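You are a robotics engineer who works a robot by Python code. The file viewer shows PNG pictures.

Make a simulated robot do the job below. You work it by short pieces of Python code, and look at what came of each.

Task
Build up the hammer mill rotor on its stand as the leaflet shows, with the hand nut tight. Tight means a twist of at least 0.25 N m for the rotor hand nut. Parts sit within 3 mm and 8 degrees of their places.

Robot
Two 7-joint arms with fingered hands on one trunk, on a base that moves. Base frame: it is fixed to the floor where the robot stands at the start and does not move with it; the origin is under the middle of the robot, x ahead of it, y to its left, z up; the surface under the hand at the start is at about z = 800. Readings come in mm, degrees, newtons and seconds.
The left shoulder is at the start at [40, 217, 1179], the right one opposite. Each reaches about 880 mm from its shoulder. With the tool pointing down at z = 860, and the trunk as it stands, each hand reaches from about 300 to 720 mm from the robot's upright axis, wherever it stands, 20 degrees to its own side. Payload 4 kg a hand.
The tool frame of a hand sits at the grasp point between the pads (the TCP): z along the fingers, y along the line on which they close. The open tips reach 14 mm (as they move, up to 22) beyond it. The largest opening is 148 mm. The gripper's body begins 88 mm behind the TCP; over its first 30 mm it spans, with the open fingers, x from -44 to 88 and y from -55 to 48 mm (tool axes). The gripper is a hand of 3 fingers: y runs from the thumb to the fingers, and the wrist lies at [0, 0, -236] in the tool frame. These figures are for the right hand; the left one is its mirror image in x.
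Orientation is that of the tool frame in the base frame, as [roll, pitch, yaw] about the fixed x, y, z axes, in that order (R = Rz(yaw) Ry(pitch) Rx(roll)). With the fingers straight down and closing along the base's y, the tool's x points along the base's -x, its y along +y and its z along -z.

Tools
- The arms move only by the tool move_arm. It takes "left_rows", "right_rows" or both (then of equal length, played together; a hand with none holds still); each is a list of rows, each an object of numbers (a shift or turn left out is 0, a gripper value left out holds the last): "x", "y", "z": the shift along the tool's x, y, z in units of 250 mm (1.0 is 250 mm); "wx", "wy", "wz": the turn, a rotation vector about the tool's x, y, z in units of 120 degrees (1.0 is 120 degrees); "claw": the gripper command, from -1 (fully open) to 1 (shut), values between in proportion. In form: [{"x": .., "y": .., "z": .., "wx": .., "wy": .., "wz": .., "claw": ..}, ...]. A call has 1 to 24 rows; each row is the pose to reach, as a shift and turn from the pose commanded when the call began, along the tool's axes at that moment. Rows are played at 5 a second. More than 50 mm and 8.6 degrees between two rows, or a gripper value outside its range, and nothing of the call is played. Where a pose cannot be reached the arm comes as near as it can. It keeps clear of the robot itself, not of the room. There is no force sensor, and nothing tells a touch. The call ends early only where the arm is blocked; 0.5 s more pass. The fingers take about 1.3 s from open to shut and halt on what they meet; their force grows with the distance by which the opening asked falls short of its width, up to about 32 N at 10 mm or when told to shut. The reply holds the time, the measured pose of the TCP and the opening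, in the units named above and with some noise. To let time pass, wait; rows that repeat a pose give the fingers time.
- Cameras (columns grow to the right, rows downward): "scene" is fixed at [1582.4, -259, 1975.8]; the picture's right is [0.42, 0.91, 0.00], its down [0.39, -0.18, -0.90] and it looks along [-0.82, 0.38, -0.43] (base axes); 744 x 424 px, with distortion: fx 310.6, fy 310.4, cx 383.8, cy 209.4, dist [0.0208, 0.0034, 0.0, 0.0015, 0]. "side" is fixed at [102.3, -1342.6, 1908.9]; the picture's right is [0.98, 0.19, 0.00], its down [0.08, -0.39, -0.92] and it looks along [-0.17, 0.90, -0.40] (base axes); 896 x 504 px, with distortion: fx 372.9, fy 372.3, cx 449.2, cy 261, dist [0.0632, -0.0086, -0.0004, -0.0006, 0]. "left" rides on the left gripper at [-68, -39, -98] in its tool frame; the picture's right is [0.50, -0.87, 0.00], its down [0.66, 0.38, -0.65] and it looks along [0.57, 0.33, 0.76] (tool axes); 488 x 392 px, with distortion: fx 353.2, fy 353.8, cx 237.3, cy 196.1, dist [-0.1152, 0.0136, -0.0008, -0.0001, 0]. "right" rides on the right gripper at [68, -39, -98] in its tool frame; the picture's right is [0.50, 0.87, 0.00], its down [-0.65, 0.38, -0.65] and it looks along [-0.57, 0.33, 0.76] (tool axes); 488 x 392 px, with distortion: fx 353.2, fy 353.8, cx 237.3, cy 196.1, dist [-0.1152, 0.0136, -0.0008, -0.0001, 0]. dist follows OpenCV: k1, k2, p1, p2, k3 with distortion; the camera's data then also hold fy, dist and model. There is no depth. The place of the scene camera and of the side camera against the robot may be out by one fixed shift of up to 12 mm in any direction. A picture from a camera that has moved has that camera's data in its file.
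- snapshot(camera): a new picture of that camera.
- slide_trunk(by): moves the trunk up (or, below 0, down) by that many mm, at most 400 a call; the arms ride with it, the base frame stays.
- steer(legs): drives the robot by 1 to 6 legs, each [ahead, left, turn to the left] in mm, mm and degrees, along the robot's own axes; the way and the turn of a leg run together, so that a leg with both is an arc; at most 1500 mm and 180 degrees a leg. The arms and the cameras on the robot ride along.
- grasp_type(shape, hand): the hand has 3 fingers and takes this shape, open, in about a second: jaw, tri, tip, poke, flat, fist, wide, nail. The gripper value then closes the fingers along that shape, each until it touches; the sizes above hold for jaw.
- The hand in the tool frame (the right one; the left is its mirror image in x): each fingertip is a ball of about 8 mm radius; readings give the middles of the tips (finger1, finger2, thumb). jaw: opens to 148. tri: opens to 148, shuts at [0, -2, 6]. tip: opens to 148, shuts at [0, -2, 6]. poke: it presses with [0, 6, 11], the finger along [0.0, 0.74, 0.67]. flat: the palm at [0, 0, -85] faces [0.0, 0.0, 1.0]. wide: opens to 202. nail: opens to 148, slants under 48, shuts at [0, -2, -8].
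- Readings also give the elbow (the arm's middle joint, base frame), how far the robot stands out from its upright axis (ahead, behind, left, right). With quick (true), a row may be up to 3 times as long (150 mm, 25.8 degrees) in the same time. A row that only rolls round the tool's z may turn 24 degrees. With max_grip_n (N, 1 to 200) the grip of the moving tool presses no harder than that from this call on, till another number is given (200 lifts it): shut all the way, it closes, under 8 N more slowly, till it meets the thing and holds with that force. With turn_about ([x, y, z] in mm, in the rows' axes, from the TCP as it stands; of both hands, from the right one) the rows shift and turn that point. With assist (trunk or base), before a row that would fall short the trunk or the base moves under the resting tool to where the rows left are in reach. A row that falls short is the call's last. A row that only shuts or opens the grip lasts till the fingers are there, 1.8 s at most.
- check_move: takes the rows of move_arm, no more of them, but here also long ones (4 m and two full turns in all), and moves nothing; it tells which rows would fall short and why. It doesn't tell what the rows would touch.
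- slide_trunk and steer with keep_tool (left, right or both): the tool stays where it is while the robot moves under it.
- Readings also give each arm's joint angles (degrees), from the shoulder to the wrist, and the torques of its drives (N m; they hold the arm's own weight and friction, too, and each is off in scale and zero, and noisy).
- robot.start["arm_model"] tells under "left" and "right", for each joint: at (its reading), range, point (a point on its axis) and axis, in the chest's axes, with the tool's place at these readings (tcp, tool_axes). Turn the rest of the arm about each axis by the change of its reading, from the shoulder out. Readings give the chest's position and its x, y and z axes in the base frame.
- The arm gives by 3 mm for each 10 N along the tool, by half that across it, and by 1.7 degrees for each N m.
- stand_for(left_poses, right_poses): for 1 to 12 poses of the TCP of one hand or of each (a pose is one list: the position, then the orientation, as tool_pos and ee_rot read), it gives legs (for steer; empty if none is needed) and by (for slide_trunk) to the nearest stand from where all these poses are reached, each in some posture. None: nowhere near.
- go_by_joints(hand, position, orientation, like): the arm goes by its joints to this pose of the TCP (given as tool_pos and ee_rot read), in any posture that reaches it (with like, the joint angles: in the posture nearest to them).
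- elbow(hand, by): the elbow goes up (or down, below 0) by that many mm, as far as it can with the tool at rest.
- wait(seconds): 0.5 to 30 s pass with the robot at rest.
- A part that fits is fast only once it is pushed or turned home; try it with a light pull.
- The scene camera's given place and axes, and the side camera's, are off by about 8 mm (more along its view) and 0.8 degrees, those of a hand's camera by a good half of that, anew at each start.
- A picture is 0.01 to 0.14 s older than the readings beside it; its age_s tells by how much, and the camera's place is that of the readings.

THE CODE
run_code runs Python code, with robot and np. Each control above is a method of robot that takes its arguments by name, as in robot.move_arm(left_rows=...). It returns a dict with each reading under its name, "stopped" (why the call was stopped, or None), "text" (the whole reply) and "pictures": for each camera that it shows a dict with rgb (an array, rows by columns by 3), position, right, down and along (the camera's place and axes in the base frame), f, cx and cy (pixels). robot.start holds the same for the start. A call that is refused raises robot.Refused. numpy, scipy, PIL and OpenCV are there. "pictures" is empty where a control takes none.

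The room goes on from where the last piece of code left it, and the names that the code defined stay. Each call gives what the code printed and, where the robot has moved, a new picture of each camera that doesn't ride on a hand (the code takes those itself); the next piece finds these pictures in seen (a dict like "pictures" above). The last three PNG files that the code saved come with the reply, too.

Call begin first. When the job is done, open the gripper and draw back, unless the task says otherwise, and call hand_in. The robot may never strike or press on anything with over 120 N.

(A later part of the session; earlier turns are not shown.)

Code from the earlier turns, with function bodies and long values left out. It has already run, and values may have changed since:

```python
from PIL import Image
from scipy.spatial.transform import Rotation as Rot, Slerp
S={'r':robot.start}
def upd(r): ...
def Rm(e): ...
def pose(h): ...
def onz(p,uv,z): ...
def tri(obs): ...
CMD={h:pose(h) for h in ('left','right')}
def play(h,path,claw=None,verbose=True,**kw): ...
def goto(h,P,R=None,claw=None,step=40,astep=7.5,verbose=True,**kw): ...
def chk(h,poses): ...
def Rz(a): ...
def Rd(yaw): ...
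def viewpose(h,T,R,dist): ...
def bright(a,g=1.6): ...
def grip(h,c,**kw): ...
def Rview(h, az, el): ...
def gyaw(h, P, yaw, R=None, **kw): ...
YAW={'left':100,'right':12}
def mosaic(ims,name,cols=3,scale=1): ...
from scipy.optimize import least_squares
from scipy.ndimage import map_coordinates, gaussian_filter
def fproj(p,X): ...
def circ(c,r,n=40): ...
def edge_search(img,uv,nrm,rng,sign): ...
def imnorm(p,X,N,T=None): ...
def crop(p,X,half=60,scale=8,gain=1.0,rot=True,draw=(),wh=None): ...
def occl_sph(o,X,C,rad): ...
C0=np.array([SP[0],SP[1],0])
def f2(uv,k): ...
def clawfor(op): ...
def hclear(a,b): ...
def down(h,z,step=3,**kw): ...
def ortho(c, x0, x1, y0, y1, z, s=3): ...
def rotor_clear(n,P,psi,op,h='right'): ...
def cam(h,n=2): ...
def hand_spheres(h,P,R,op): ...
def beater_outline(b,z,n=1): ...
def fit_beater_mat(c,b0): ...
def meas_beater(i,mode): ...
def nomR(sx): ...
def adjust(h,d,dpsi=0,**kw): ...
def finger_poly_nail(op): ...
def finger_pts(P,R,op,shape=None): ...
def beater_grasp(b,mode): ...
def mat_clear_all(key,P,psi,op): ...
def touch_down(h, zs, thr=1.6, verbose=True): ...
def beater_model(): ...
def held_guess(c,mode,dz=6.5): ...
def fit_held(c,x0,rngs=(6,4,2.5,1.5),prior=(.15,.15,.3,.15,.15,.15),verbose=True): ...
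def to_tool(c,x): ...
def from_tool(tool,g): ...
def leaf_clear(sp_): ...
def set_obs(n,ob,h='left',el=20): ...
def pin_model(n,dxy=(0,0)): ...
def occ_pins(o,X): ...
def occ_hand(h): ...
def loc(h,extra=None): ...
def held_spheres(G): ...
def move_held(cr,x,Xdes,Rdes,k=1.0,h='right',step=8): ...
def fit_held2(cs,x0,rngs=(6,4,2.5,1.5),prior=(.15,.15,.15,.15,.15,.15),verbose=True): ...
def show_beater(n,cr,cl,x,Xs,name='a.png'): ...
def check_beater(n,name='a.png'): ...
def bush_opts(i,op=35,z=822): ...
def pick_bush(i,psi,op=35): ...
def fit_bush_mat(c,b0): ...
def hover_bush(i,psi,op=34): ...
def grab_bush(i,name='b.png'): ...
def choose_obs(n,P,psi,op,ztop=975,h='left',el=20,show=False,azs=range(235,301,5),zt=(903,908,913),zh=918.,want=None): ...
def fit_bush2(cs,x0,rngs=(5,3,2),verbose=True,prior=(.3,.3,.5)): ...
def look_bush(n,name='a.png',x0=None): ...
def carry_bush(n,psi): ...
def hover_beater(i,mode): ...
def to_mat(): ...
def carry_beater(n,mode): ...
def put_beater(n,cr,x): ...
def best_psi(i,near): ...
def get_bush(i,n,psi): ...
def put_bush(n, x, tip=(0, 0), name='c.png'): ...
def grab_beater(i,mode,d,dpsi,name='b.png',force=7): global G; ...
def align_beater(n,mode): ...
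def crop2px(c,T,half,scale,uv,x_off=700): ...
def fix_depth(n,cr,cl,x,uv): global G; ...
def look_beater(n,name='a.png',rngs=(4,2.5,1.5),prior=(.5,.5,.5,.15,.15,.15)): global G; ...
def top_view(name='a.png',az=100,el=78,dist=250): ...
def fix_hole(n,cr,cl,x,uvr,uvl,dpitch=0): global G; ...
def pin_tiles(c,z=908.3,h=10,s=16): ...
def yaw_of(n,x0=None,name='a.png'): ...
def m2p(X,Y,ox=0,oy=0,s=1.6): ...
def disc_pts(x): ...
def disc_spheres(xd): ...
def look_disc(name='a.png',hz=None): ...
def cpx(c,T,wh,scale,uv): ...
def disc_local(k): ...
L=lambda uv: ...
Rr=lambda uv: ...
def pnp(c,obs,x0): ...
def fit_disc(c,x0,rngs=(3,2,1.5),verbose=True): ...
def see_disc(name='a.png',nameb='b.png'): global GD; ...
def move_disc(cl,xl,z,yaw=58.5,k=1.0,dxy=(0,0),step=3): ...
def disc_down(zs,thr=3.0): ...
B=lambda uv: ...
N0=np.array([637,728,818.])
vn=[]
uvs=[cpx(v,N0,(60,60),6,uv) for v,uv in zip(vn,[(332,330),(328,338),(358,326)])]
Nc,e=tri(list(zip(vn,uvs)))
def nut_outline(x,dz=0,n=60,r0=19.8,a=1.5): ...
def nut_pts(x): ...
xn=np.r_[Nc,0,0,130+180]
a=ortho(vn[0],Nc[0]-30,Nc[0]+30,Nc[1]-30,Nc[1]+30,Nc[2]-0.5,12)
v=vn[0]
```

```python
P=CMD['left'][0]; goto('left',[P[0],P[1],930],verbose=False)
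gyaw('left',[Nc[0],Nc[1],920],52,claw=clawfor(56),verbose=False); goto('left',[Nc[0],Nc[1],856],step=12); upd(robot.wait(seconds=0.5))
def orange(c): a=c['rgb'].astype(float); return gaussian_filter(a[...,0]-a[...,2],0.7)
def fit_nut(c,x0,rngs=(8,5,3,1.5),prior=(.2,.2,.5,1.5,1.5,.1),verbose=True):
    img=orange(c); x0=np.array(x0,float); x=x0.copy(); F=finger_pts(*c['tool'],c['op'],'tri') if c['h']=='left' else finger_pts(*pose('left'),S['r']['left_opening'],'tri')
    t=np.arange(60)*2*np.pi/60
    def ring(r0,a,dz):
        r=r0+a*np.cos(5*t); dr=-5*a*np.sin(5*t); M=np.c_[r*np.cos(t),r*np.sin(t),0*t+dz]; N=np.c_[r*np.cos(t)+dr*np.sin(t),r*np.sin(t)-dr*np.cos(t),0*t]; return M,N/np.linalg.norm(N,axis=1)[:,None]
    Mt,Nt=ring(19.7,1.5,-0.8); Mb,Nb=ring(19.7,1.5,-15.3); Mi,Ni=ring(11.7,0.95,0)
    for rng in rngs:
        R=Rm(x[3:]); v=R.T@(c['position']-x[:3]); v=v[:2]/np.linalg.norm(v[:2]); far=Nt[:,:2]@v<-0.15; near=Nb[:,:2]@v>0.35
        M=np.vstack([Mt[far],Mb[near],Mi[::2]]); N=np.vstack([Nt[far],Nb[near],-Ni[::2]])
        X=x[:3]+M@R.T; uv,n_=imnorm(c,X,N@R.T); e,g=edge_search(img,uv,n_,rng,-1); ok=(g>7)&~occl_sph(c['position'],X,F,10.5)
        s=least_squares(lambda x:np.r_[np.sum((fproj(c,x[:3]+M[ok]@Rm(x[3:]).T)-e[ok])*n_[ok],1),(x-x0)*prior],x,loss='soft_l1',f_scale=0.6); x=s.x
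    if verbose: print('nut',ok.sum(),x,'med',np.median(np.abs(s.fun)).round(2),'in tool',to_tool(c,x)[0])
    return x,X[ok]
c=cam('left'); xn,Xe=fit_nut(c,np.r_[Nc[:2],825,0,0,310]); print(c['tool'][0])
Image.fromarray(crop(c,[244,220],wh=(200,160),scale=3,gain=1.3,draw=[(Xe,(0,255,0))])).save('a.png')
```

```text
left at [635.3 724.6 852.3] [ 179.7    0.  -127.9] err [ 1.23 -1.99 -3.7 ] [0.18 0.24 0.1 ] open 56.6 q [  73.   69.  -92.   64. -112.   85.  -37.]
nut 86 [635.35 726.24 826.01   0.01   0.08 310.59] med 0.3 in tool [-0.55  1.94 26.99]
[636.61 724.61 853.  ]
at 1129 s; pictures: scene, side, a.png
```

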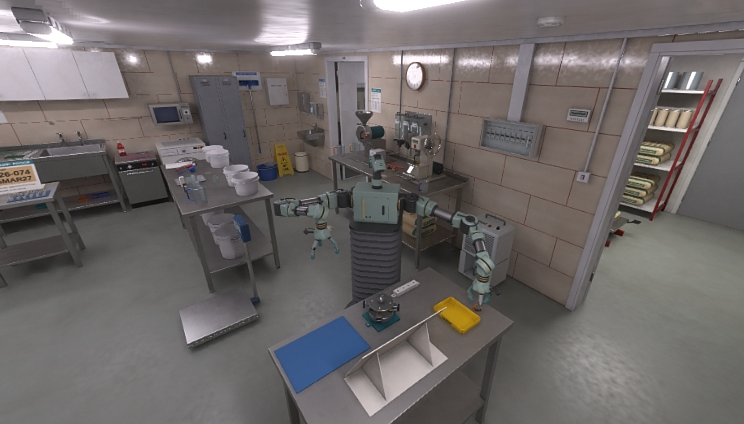

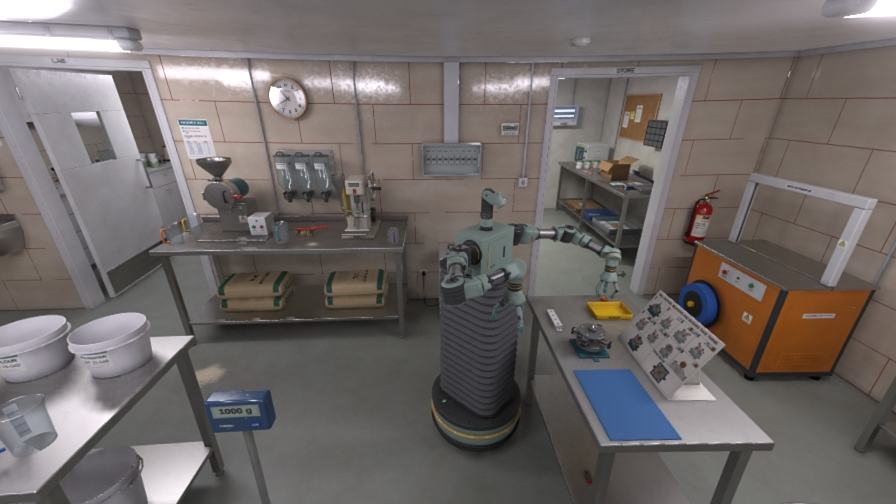

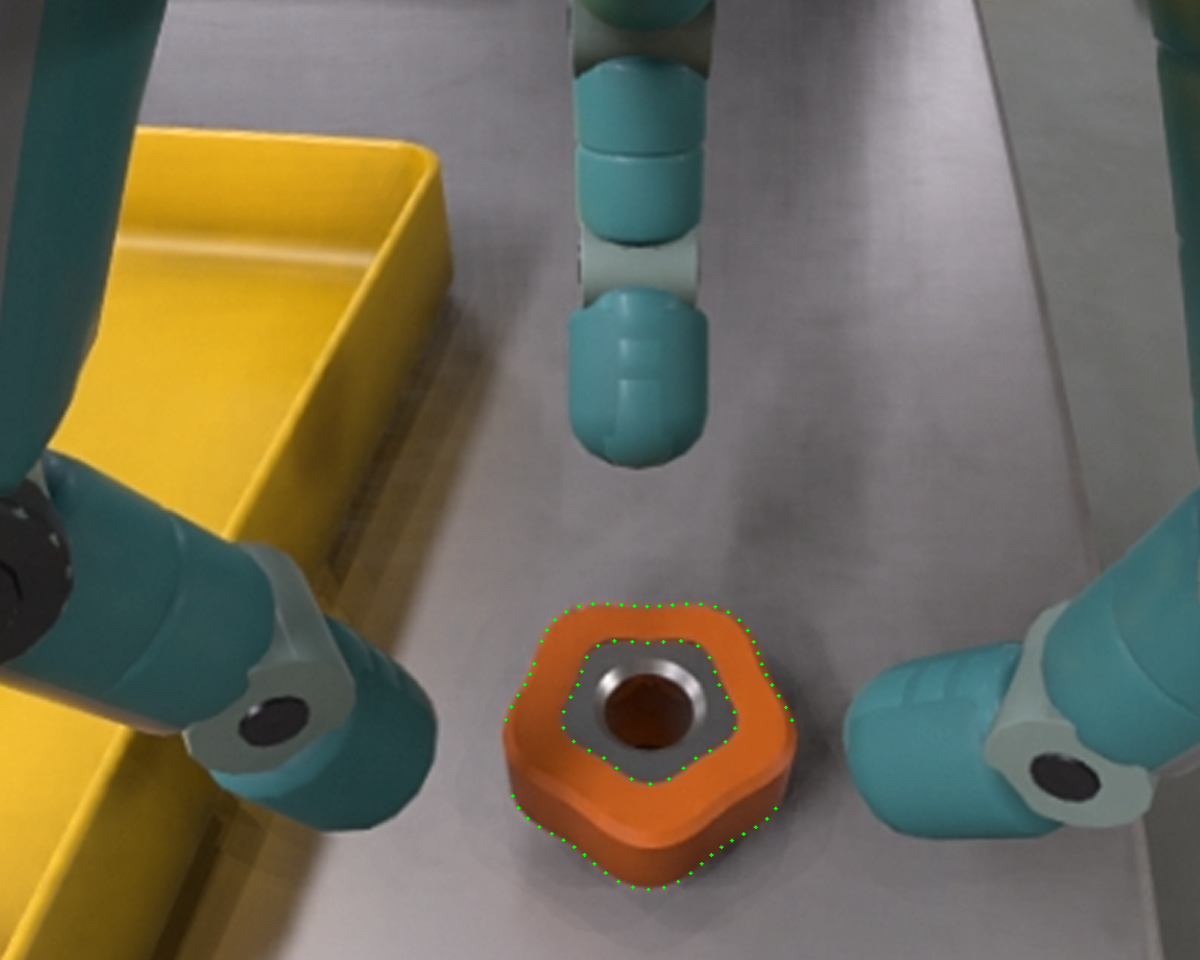

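```python
adjust('left',np.array([-1.3,1.1,0]),0.5)
for z in (842,832,827): down('left',z,step=5)
r=grip('left',1,max_grip_n=16); print(r['left_opening'],r['left_fingertips'])
c1=cam('left'); x1,X1=fit_nut(c1,np.r_[c1['tool'][0][:2],826,0,0,310.5]); GN=to_tool(c1,x1)
down('left',845,step=4); upd(robot.wait(seconds=1.0)); print(S['r']['left_opening'],S['r']['left_fingertips'])
c2=cam('left'); x2,X2=fit_nut(c2,from_tool(c2['tool'],GN),prior=(.2,.2,.3,.3,.3,.1)); GN=to_tool(c2,x2)
mosaic([crop(c1,[244,190],120,3,1.3,draw=[(X1,(0,255,0))]),crop(c2,[244,190],120,3,1.3,draw=[(X2,(0,255,0))])],'a.png',2)
```

```text
z 842 err [ 1.03 -2.09 -1.4 ] [-0.04  0.28  0.2 ] tq [11.99, 6.06, 5.01, -1.19] open 56.6
z 832 err [ 1.93 -1.79 -1.2 ] [-0.04  0.28  0.2 ] tq [12.1, 6.11, 4.77, -1.06] open 56.6
z 827 err [ 2.93 -1.09 -1.1 ] [-0.02  0.14 -0.  ] tq [11.9, 6.51, 4.51, -0.99] open 56.6
38.4 [[-22.7, 12.0, 6.2], [22.1, 13.5, 5.4], [0.8, -25.8, 5.6]]
nut 74 [634.67 727.06 827.24  -0.08  -0.08 310.75] med 0.34 in tool [ 0.08 -0.51 -1.72]
z 845 err [ 0.73  0.81 -1.3 ] [-0.02  0.14  0.1 ] tq [13.19, 6.7, 4.96, -0.49] open 37.8
37.8 [[-21.2, 11.9, 5.3], [22.1, 13.5, 5.4], [0.8, -25.8, 5.6]]
nut 77 [635.16 727.42 844.72  -0.16   0.41 -49.01] med 0.35 in tool [-0.01 -0.84 -1.81]
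at 1136 s; pictures: scene, side, a.png
```

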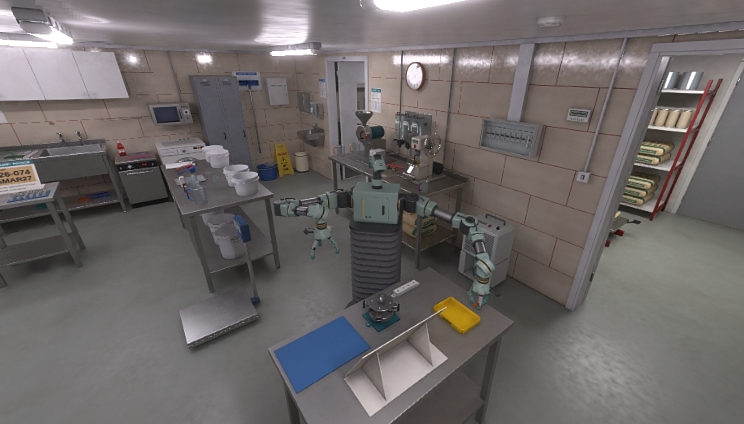

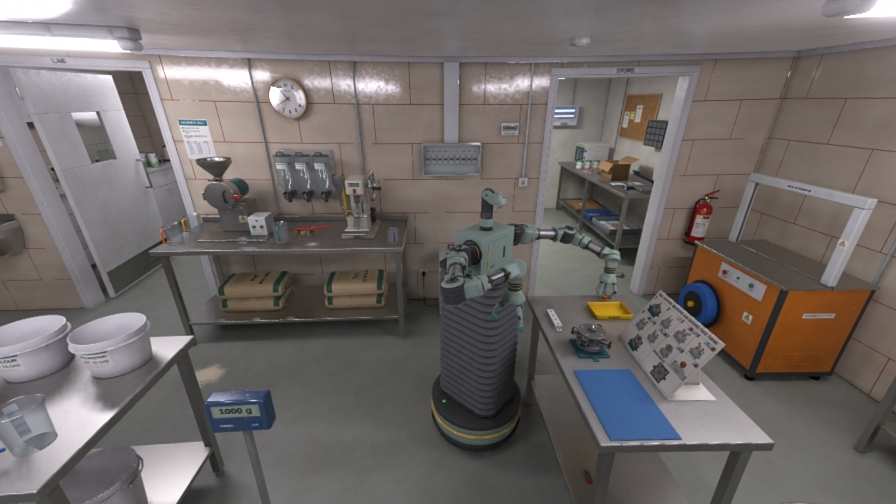

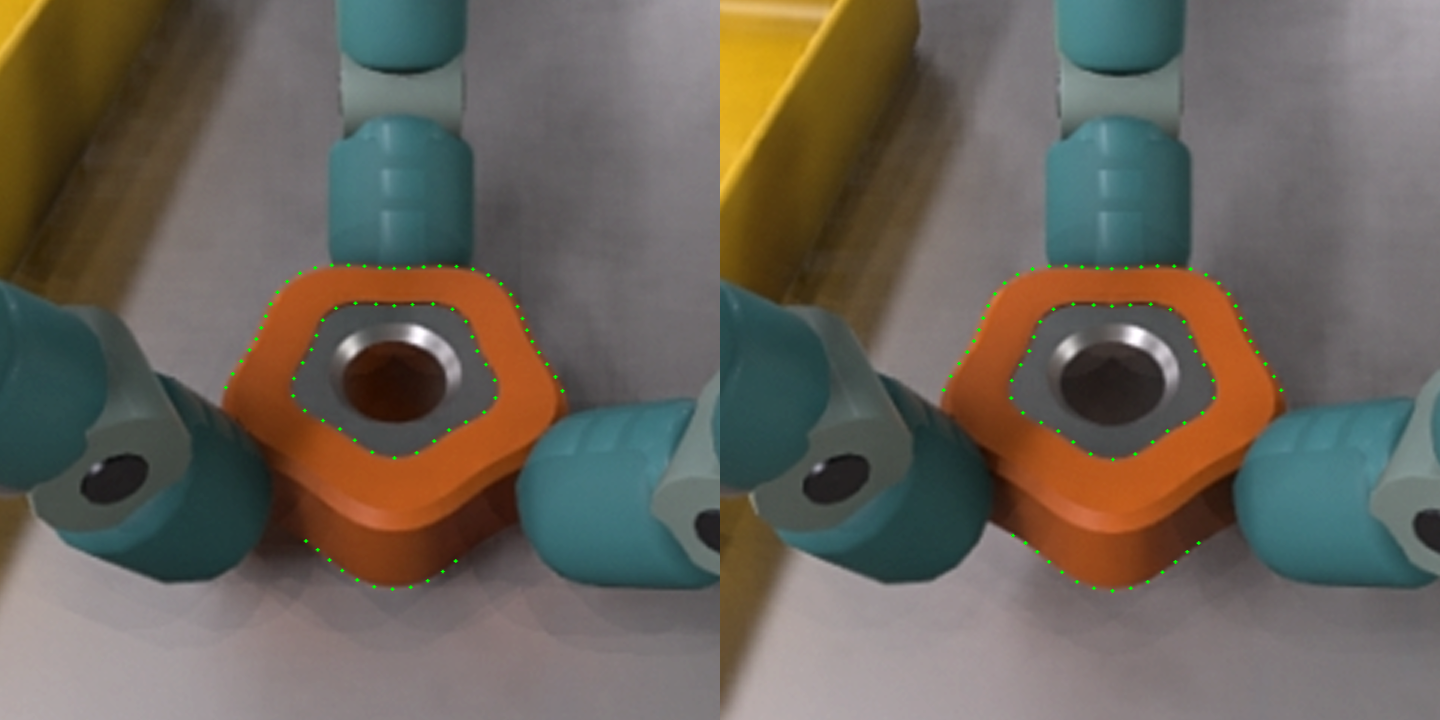

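```python
P=CMD['left'][0]; goto('left',[P[0],P[1],900],step=15,verbose=False); goto('left',[560,650,1000],step=30,verbose=False)
gyaw('left',[470,400,1005],52,step=30,verbose=False); gyaw('left',C0+[0,0,1005],52,step=25)
print([ (j['range']) for j in robot.start['arm_model']['left']['joints']] if 'joints' in robot.start['arm_model']['left'] else robot.start['arm_model']['left'])
for psi in (140,155,170,185): print(psi,chk('left',[(C0+[0,0,960],Rd(p)) for p in np.linspace(52,psi,4)]).split('\n')[0])
for psi in (-110,-125,-140,-155): print(psi,chk('left',[(C0+[0,0,950],Rd(p)) for p in np.linspace(52,psi,5)]).split('\n')[0])
for az,el in [(30,12),(50,12),(70,12),(10,12)]:
    R=Rview('right',az,el); P=viewpose('right',C0+[0,0,925],R,290); sp_=hand_spheres('right',P,R,135)
    cl_=min(hclear(sp_,hand_spheres('left',C0+[0,0,950],Rd(p),60)) for p in range(0,360,15))
    print(az,el,P,round(cl_),chk('right',[(P,R)]).split('\n')[0])
```

```text
left at [ 483.8  233.3 1004.3] [-179.9    0.2 -127.9] err [ 1.06  0.78 -0.7 ] [ 0.1 -0.2  0.1] open 37.7 q [  90.   21.  -86.   75. -129.  114.   11.]
{'at': [105.92, 62.65, -71.62, 126.48, -120.27, 143.61, -76.76], 'range': [[-66.0, 170.0], [-23.0, 147.0], [-147.0, 147.0], [2.0, 144.0], [-164.0, 164.0], [-164.0, 164.0], [-172.0, 172.0]], 'point': [[35.4, 145.0, 1.1], [35.4, 215.1, 1.2], [83.7, 312.4, 15.3], [218.2, 526.4, 64.4], [270.1, 461.9, 108.7], [330.2, 295.8, 175.7], [330.6, 295.9, 120.7]], 'axis': [[0.0, -1.0, -0.0012], [-0.2781, -0.0012, 0.9606], [-0.4413, -0.8881, -0.1288], [0.5329, -0.1438, -0.8339], [-0.3182, 0.8791, -0.355], [0.1946, 0.8423, 0.5026], [-0.0076, -0.0011, 1.0]], 'slides': [False, False, False, False, False, False, False], 'tcp': [332.0, 296.1, -60.0], 'tool_axes': [[-1.0, 0.0001, -0.0076], [0.0001, 1.0, 0.0011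], [0.0076, 0.0011, -1.0]]}
140 every row is in reach
155 every row is in reach
170 every row is in reach
185 every row is in reach
-110 every row is in reach
-125 every row is in reach
-140 every row is in reach
-155 every row is in reach
30 12 [342.55 151.26 954.59] 15 every row is in reach
50 12 [378.8  108.22 954.59] 16 every row is in reach
70 12 [427.58  80.17 954.59] 16 every row is in reach
10 12 [323.22 204.11 954.59] 16 every row is in reach
at 1145 s; pictures: scene, side
```

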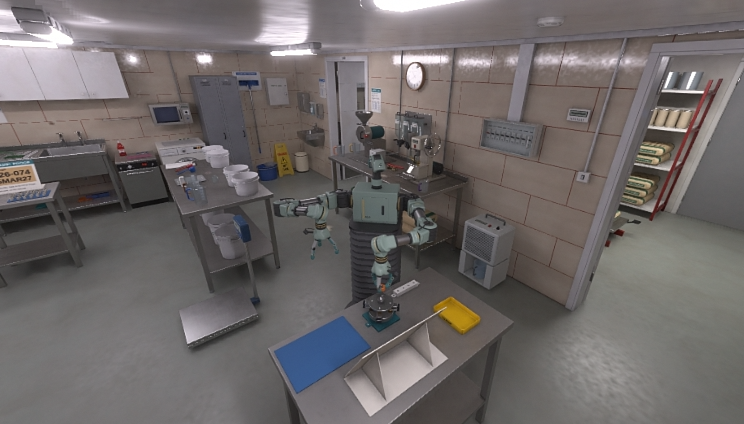

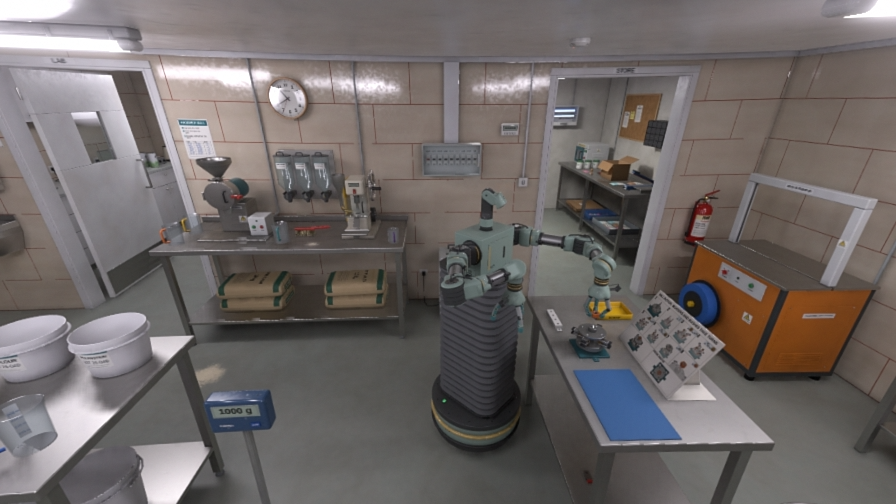

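```python
R=Rview('right',50,12); P=viewpose('right',C0+[0,0,925],R,315)
gyaw('right',[P[0]-40,P[1]-50,1020],20,verbose=False); gyaw('right',P,20,R)
gyaw('left',C0+[0,0,1005],170,verbose=False); goto('left',C0+[0,0,972],step=8)
XD=np.r_[C0[:2],905.3,0,0,59]
def look_nut(name='a.png',fit=True):
    global GN
    upd(robot.wait(seconds=0.5)); cl=cam('left'); cr=loc('right',np.vstack([disc_spheres(XD)]))
    xl,X=fit_nut(cl,from_tool(cl['tool'],GN),rngs=(5,3,1.5),prior=(.2,.2,.3,.3,.3,.1)); GN=to_tool(cl,xl)
    sh=np.vstack([circ(C0+[0,0,938],5.5,16)[0],circ(C0+[0,0,925.3],18,30)[0]])
    mosaic([crop(cr,C0+[0,0,935],50,7,1.4,draw=nut_pts(xl)+[(sh,(255,0,0))]),crop(cl,[244,230],175,2,1.4,draw=[(X,(0,255,0))]+disc_pts(XD)[:1]+disc_pts(XD)[2:3]+disc_pts(XD)[4:])],name,2)
    return cr,cl,xl
cr,cl,xl=look_nut()
```

```text
right at [362.   87.6 960.1] [ 159.2   31.4 -166. ] err [-1.08 -1.88  0.32] [-0.03  0.17 -0.06] open 134.7 q [  64.   35.  -61.   91. -115.   85.   61.]
left at [483.7 230.7 970.8] [180.    0.1 -10. ] err [ 0.96 -1.82 -1.2 ] [ 0.02  0.1  -0.  ] open 38.1 q [  80.   20.  -75.   75. -145.  123.  122.]
locate right 95 [-0.53  0.49 -0.59  0.04  0.2   0.28] med 0.18
nut 78 [483.76 233.45 972.35  -0.17   0.41  67.41] med 0.43 in tool [-0.58 -0.89 -1.99]
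at 1154 s; pictures: scene, side, a.png
```

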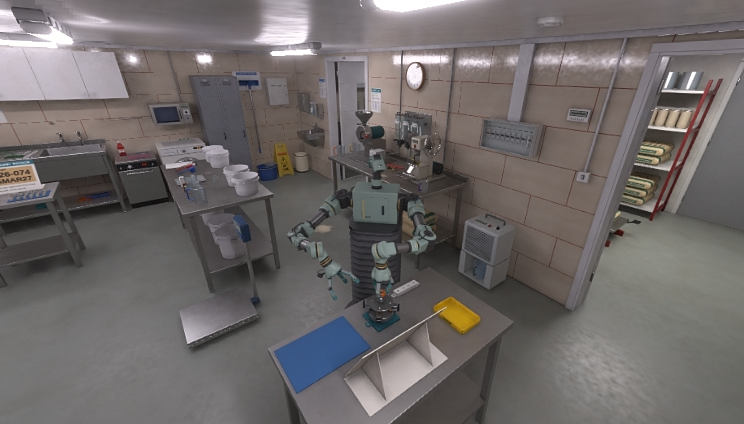

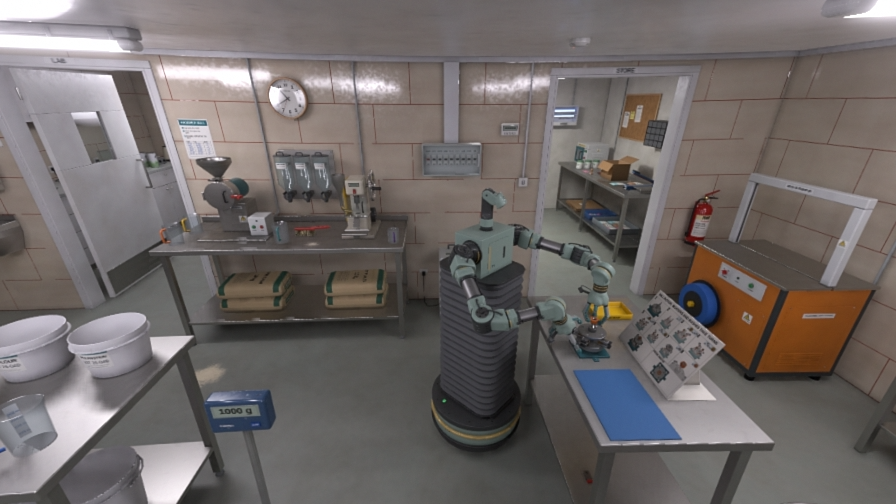

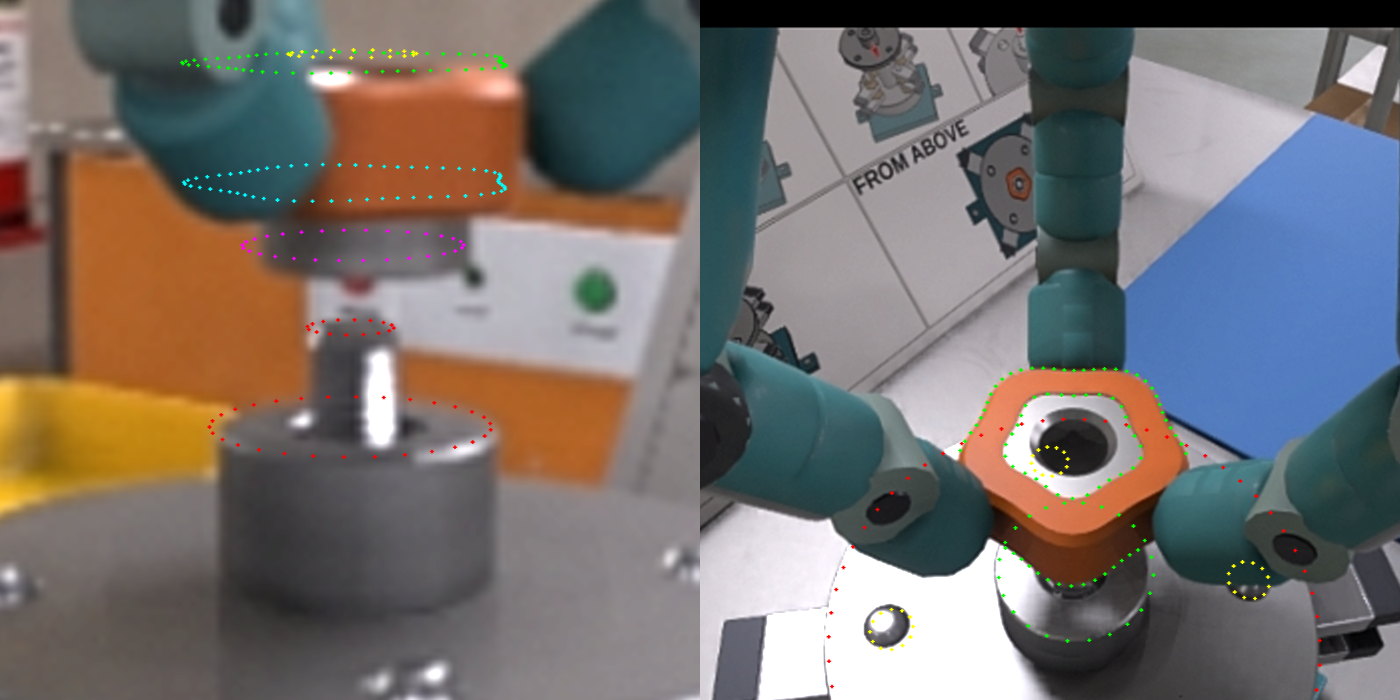

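```python
adjust('left',np.array([-0.86,0.26,0]))
zc=CMD['left'][0][2]; print(zc)
for dz in (3,5,7,8.5,10,11.5):
    e=down('left',zc-dz,step=1.5)
cr,cl,xl=look_nut()
```

```text
972.0
z 969.0 err [ 1.92 -1.58 -1.2 ] [ 0.02  0.1  -0.  ] tq [20.62, 0.79, 5.88, 0.98] open 38.2
z 967.0 err [ 1.52 -1.98 -1.6 ] [ 0.02  0.1  -0.  ] tq [20.8, 1.7, 5.78, 1.24] open 38.2
z 965.0 err [-0.48  0.12 -1.9 ] [ 0.02  0.1  -0.  ] tq [20.71, 0.82, 5.65, 1.25] open 38.2
z 963.5 err [ 0.62 -1.08 -1.3 ] [ 0.02  0.1  -0.  ] tq [20.9, 1.47, 5.63, 0.68] open 38.2
z 962.0 err [ 0.82 -1.08  0.1 ] [ 0.02  0.1  -0.  ] tq [20.63, 1.59, 5.52, 0.5] open 38.2
z 960.5 err [ 1.82  0.42 -0.6 ] [ 0.02  0.1  -0.  ] tq [20.0, 1.24, 5.19, 0.48] open 38.2
locate right 95 [-0.54  0.89 -0.69  0.1   0.2   0.28] med 0.17
nut 78 [484.7  234.05 961.88   0.37   0.75  67.44] med 0.35 in tool [-0.55 -0.96 -2.09]
at 1159 s; pictures: scene, side, a.png
```

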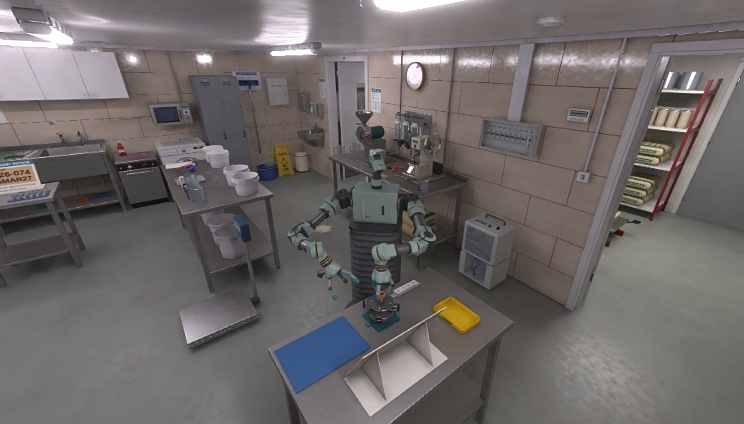

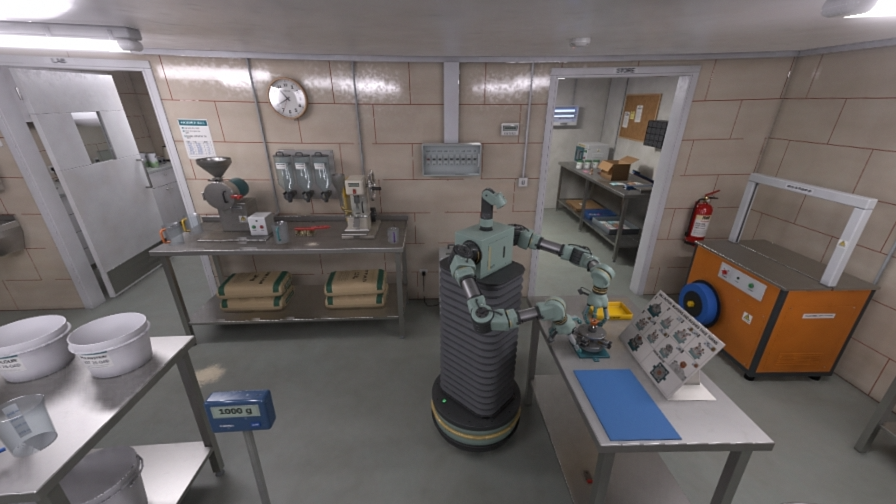

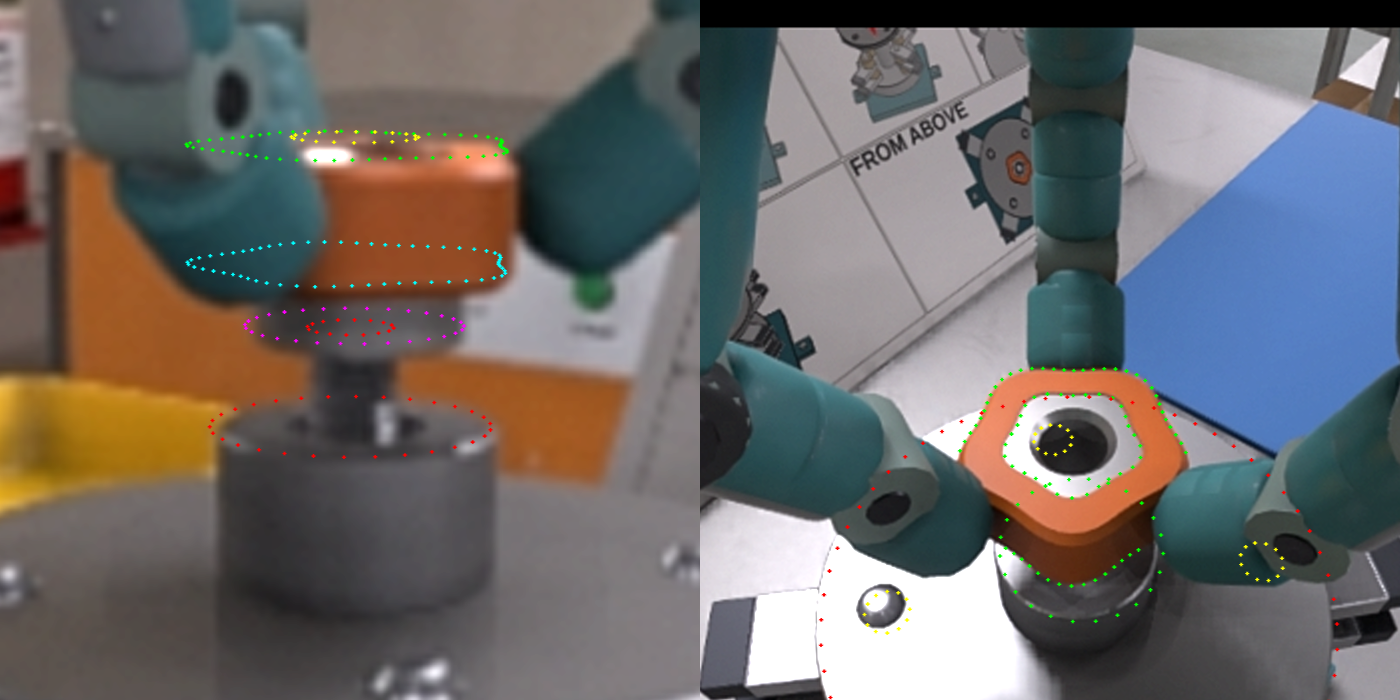

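```python
gN=np.array([-0.4,-0.8,0.])
def turn(dpsi,feed=1.75,step=8.0,tag=''):
    P,R=CMD['left']; Pn=P+R@gN; y0=YAW['left']; m=int(np.ceil(abs(dpsi)/step)); path=[]
    for k in range(1,m+1):
        a=dpsi*k/m; Rk=Rz(a)@R; path.append((Pn-Rk@gN+[0,0,feed*a/360],Rk))
    YAW['left']=y0+dpsi; r=play('left',path,verbose=False); Pm,Rm_=pose('left')
    print(tag,'psi',round(YAW['left'],1),'z',round(CMD['left'][0][2],1),'err',Pm-CMD['left'][0],np.degrees(Rot.from_matrix(Rm_@CMD['left'][1].T).as_rotvec()),'tq',r['left_joint torques'],'op',r['left_opening'])
    return r
down('left',CMD['left'][0][2]-1.3,step=1.3)
for k in range(3): turn(-72)
cr,cl,xl=look_nut()
```

```text
z 959.2 err [ 1.02 -0.18 -2.4 ] [ 0.15  0.28 -0.  ] tq [22.37, 2.76, 5.69, 0.58] open 37.7
 psi 98 z 958.8 err [-0.08  0.57 -2.45] [0.07 0.21 0.1 ] tq [22.88, 2.44, 6.44, 0.02, -0.44, -0.39, -0.18] op 37.8
 psi 26 z 958.5 err [ 0.29 -0.18 -2.3 ] [ 0.09  0.04 -0.1 ] tq [22.91, 1.68, 5.89, -1.25, -0.36, -0.02, -0.17] op 37.4
 psi -46 z 958.2 err [ 1.48 -0.28 -1.65] [0.   0.28 0.1 ] tq [22.91, 1.67, 5.22, -1.69, -0.57, -0.22, -0.08] op 37.5
locate right 93 [-0.69  0.38 -0.6   0.03  0.23  0.28] med 0.18
nut 79 [ 482.78  232.33  957.96    0.11    0.67 -147.66] med 0.29 in tool [-0.69 -1.33 -1.53]
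at 1167 s; pictures: scene, side, a.png
```

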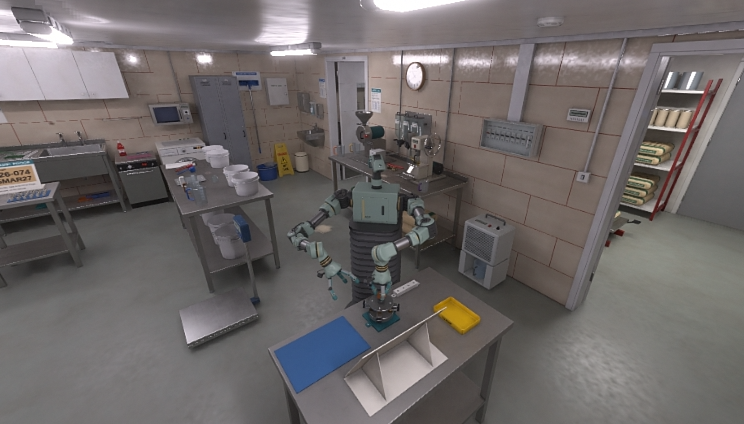

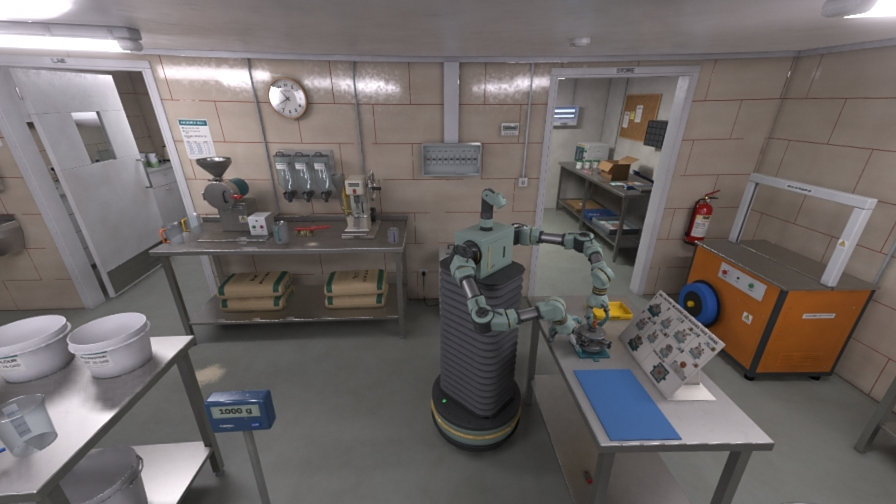

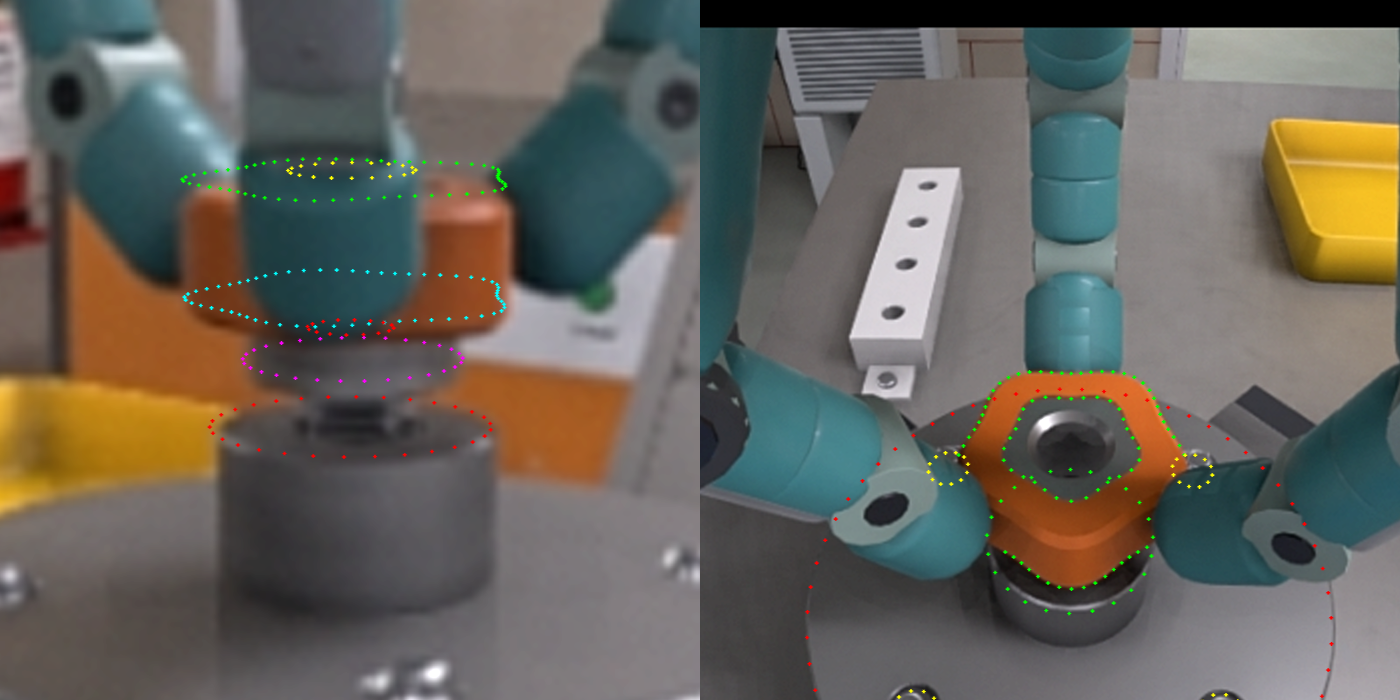

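```python
def nut_h(cr):
    # height of the nut's top from the orange silhouette in the right camera
    x,X=fit_nut(cr,np.r_[C0[:2],ZN,0,0,YN],rngs=(4,2.5,1.5),prior=(1,1,.1,2,2,.05),verbose=False); return x
down('left',CMD['left'][0][2]+2.0,step=1); upd(robot.wait(seconds=0.5)); ca=cam('right')
down('left',CMD['left'][0][2]-3.3,step=1); upd(robot.wait(seconds=0.5)); cb=cam('right')
grip('left',clawfor(58)); upd(robot.wait(seconds=0.5)); cc_=cam('right')
turn(108,feed=0); turn(108,feed=0); cd=cam('right')
u0=fproj(cr,C0+[0,0,935])[0]
mosaic([crop(q,u0,50,6,1.4) for q in (ca,cb,cc_,cd)],'b.png',2)
cr,cl,xl=look_nut() if False else (cr,cl,xl)
cl=cam('left'); xl,X=fit_nut(cl,np.r_[cl['tool'][0][:2],cl['tool'][0][2]+2,0,0,-147.7+216],rngs=(6,3,1.5))
Image.fromarray(crop(cl,[244,230],175,2,1.4,draw=[(X,(0,255,0))])).save('a.png')
```

```text
z 960.15 err [ 1.28 -0.28 -3.45] [0.   0.14 0.1 ] tq [24.53, 2.84, 6.43, -1.67] open 37.8
z 956.85 err [ 1.48 -0.08 -0.55] [-0.14  0.14  0.  ] tq [21.3, 2.35, 4.9, -2.53] open 37.9
 psi 62 z 956.8 err [ 2.67 -0.06 -1.25] [ 0.01  0.22 -0.  ] tq [20.45, 1.62, 5.96, -0.26, -0.08, 0.03, -0.01] op 58.8
 psi 170 z 956.8 err [ 1.72  0.72 -2.15] [ 0.12  0.08 -0.1 ] tq [20.47, 0.77, 5.2, 1.26, -0.02, 0.1, -0.01] op 58.7
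nut 85 [482.41 234.16 957.18  -0.2    0.15  67.84] med 0.43 in tool [-2.42 -0.36 -3.39]
at 1179 s; pictures: scene, side, b.png, a.png
```

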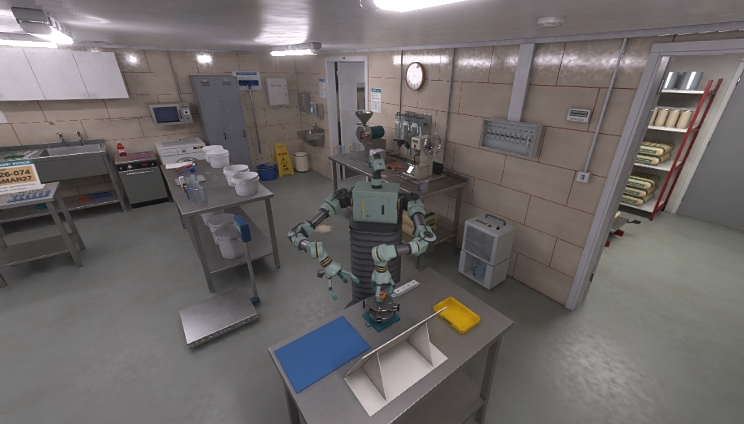

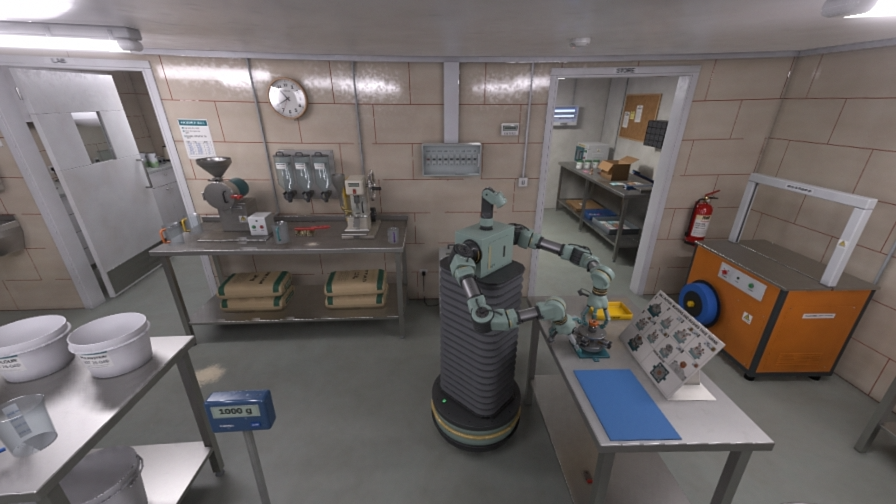

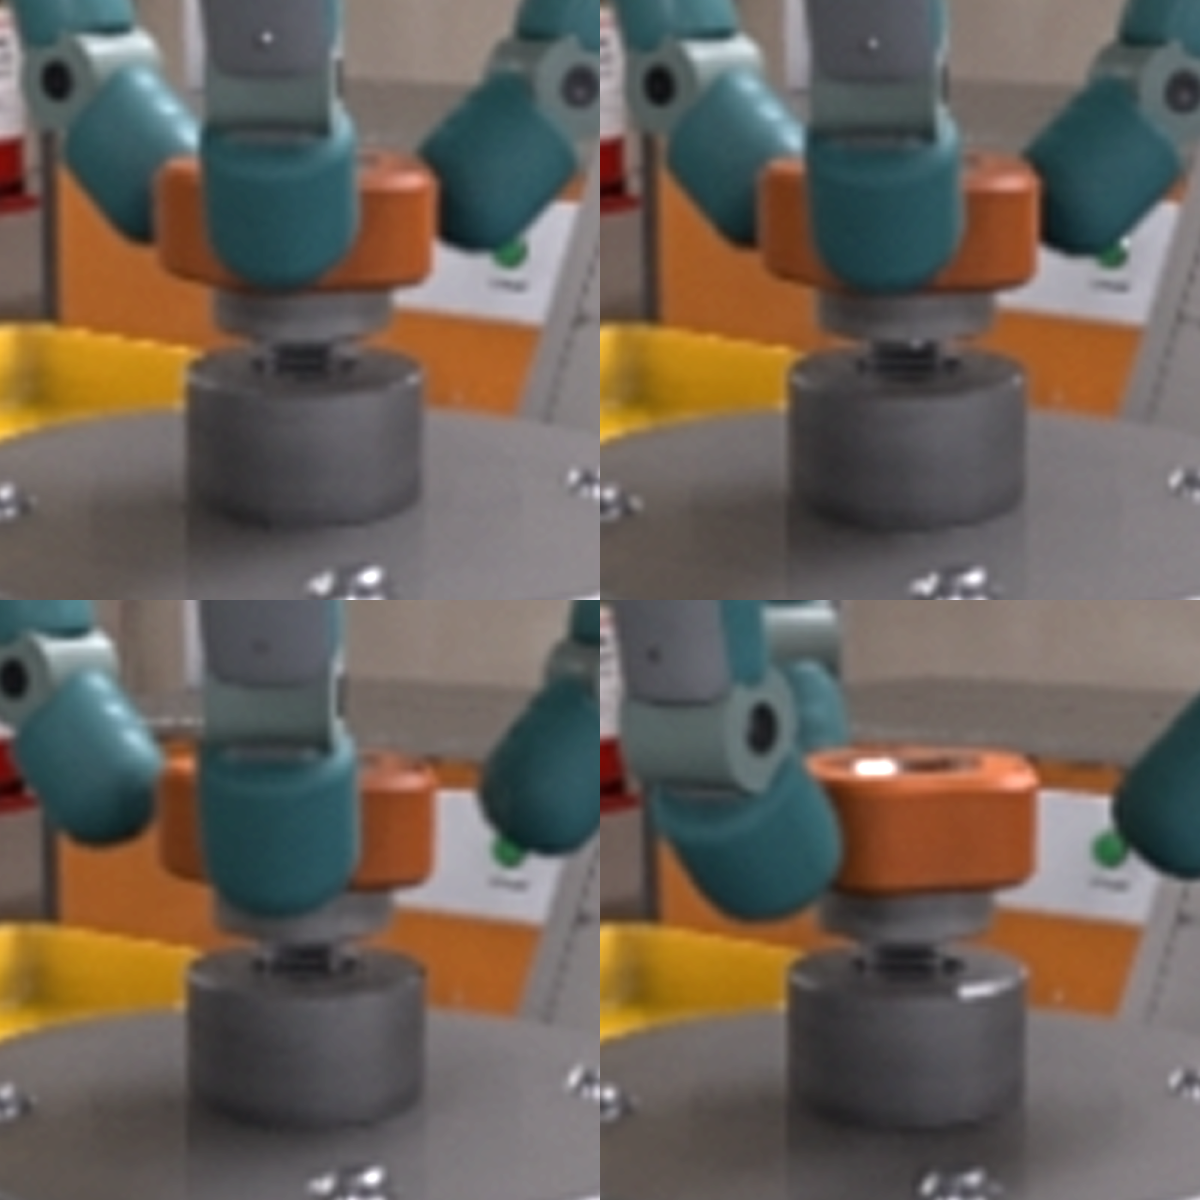

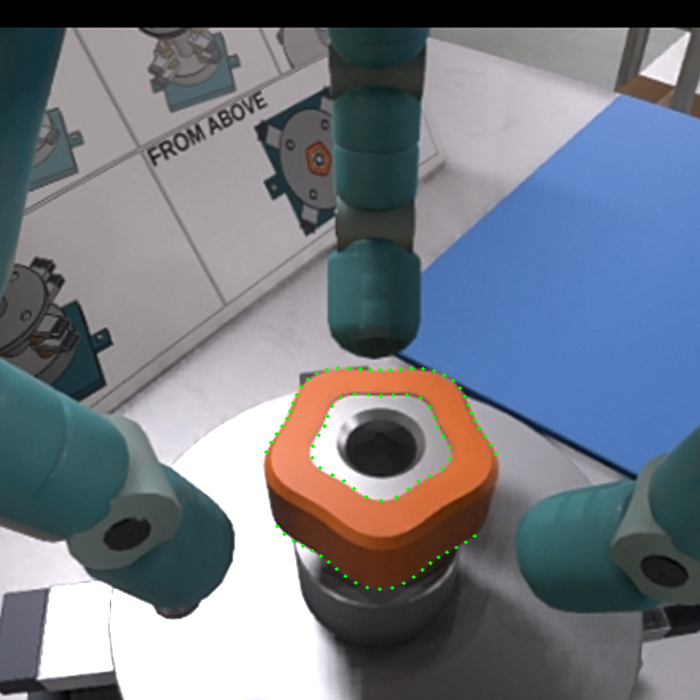

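```python
def gapview(): 
    q=cam('right',3); return crop(q,u0,40,7.5,1.4), q
def zshift(qa,qb):
    # vertical shift of the nut (mm, down is +) between two right-camera pictures with the same hand pose
    out=[]
    for q in (qa,qb):
        a=crop(q,u0,50,6,1.0).astype(float); prof=(a[...,0]-a[...,2])[:,280:370].mean(1); g=np.gradient(gaussian_filter(prof,3)); k=200+np.argmin(g[200:400]); out.append(k)
    return (out[1]-out[0])/6.7,out
def stroke(n=3,force=16,feed=1.75):
    r=grip('left',1,max_grip_n=force); print('grip',r['left_opening'],r['left_joint torques'])
    for k in range(n): turn(-72,feed=feed)
    grip('left',clawfor(58)); turn(36*n,feed=0); turn(36*n,feed=0); upd(robot.wait(seconds=0.5))
R=CMD['left'][1]; adjust('left',R@np.array([-1.2,0.9,-0.7]))
im0,q0=gapview(); stroke(); im1,q1=gapview(); print(zshift(q0,q1))
cl=cam('left'); xl,X=fit_nut(cl,np.r_[cl['tool'][0][:2],cl['tool'][0][2]+2,0,0,68],rngs=(6,3,1.5))
mosaic([im0,im1],'a.png',2)
```

```text
grip 38.4 [22.12, 1.22, 5.91, 1.73, 0.22, 0.31, 0.03]
 psi 98 z 957.2 err [ 1.55 -0.75 -2.3 ] [0.3  0.04 0.  ] tq [23.51, 1.39, 6.69, 0.68, 0.22, 0.2, -0.16] op 36.7
 psi 26 z 956.8 err [ 1.83  0.9  -3.05] [ 0.23  0.22 -0.1 ] tq [24.13, 1.12, 7.64, -1.43, -0.46, -0.31, -0.06] op 36.8
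 psi -46 z 956.5 err [ 1.02  0.7  -2.4 ] [0.07 0.21 0.1 ] tq [24.56, -0.12, 7.61, -1.13, -0.26, -0.79, -0.15] op 36.8
 psi 62 z 956.5 err [ 0.91 -0.58 -0.7 ] [ 0.18 -0.09  0.1 ] tq [20.67, 1.69, 5.93, 0.01, -0.08, 0.1, -0.02] op 58.4
 psi 170 z 956.5 err [ 0.86  0.6  -1.2 ] [ 0.08 -0.12  0.2 ] tq [21.35, 1.67, 5.36, 1.01, 0.09, 0.04, -0.12] op 58.4
(np.float64(1.1940298507462686), [np.int64(290), np.int64(298)])
nut 86 [481.87 232.88 956.23  -0.24   0.12  68.61] med 0.36 in tool [-0.72 -1.16 -1.6 ]
at 1198 s; pictures: scene, side, a.png
```

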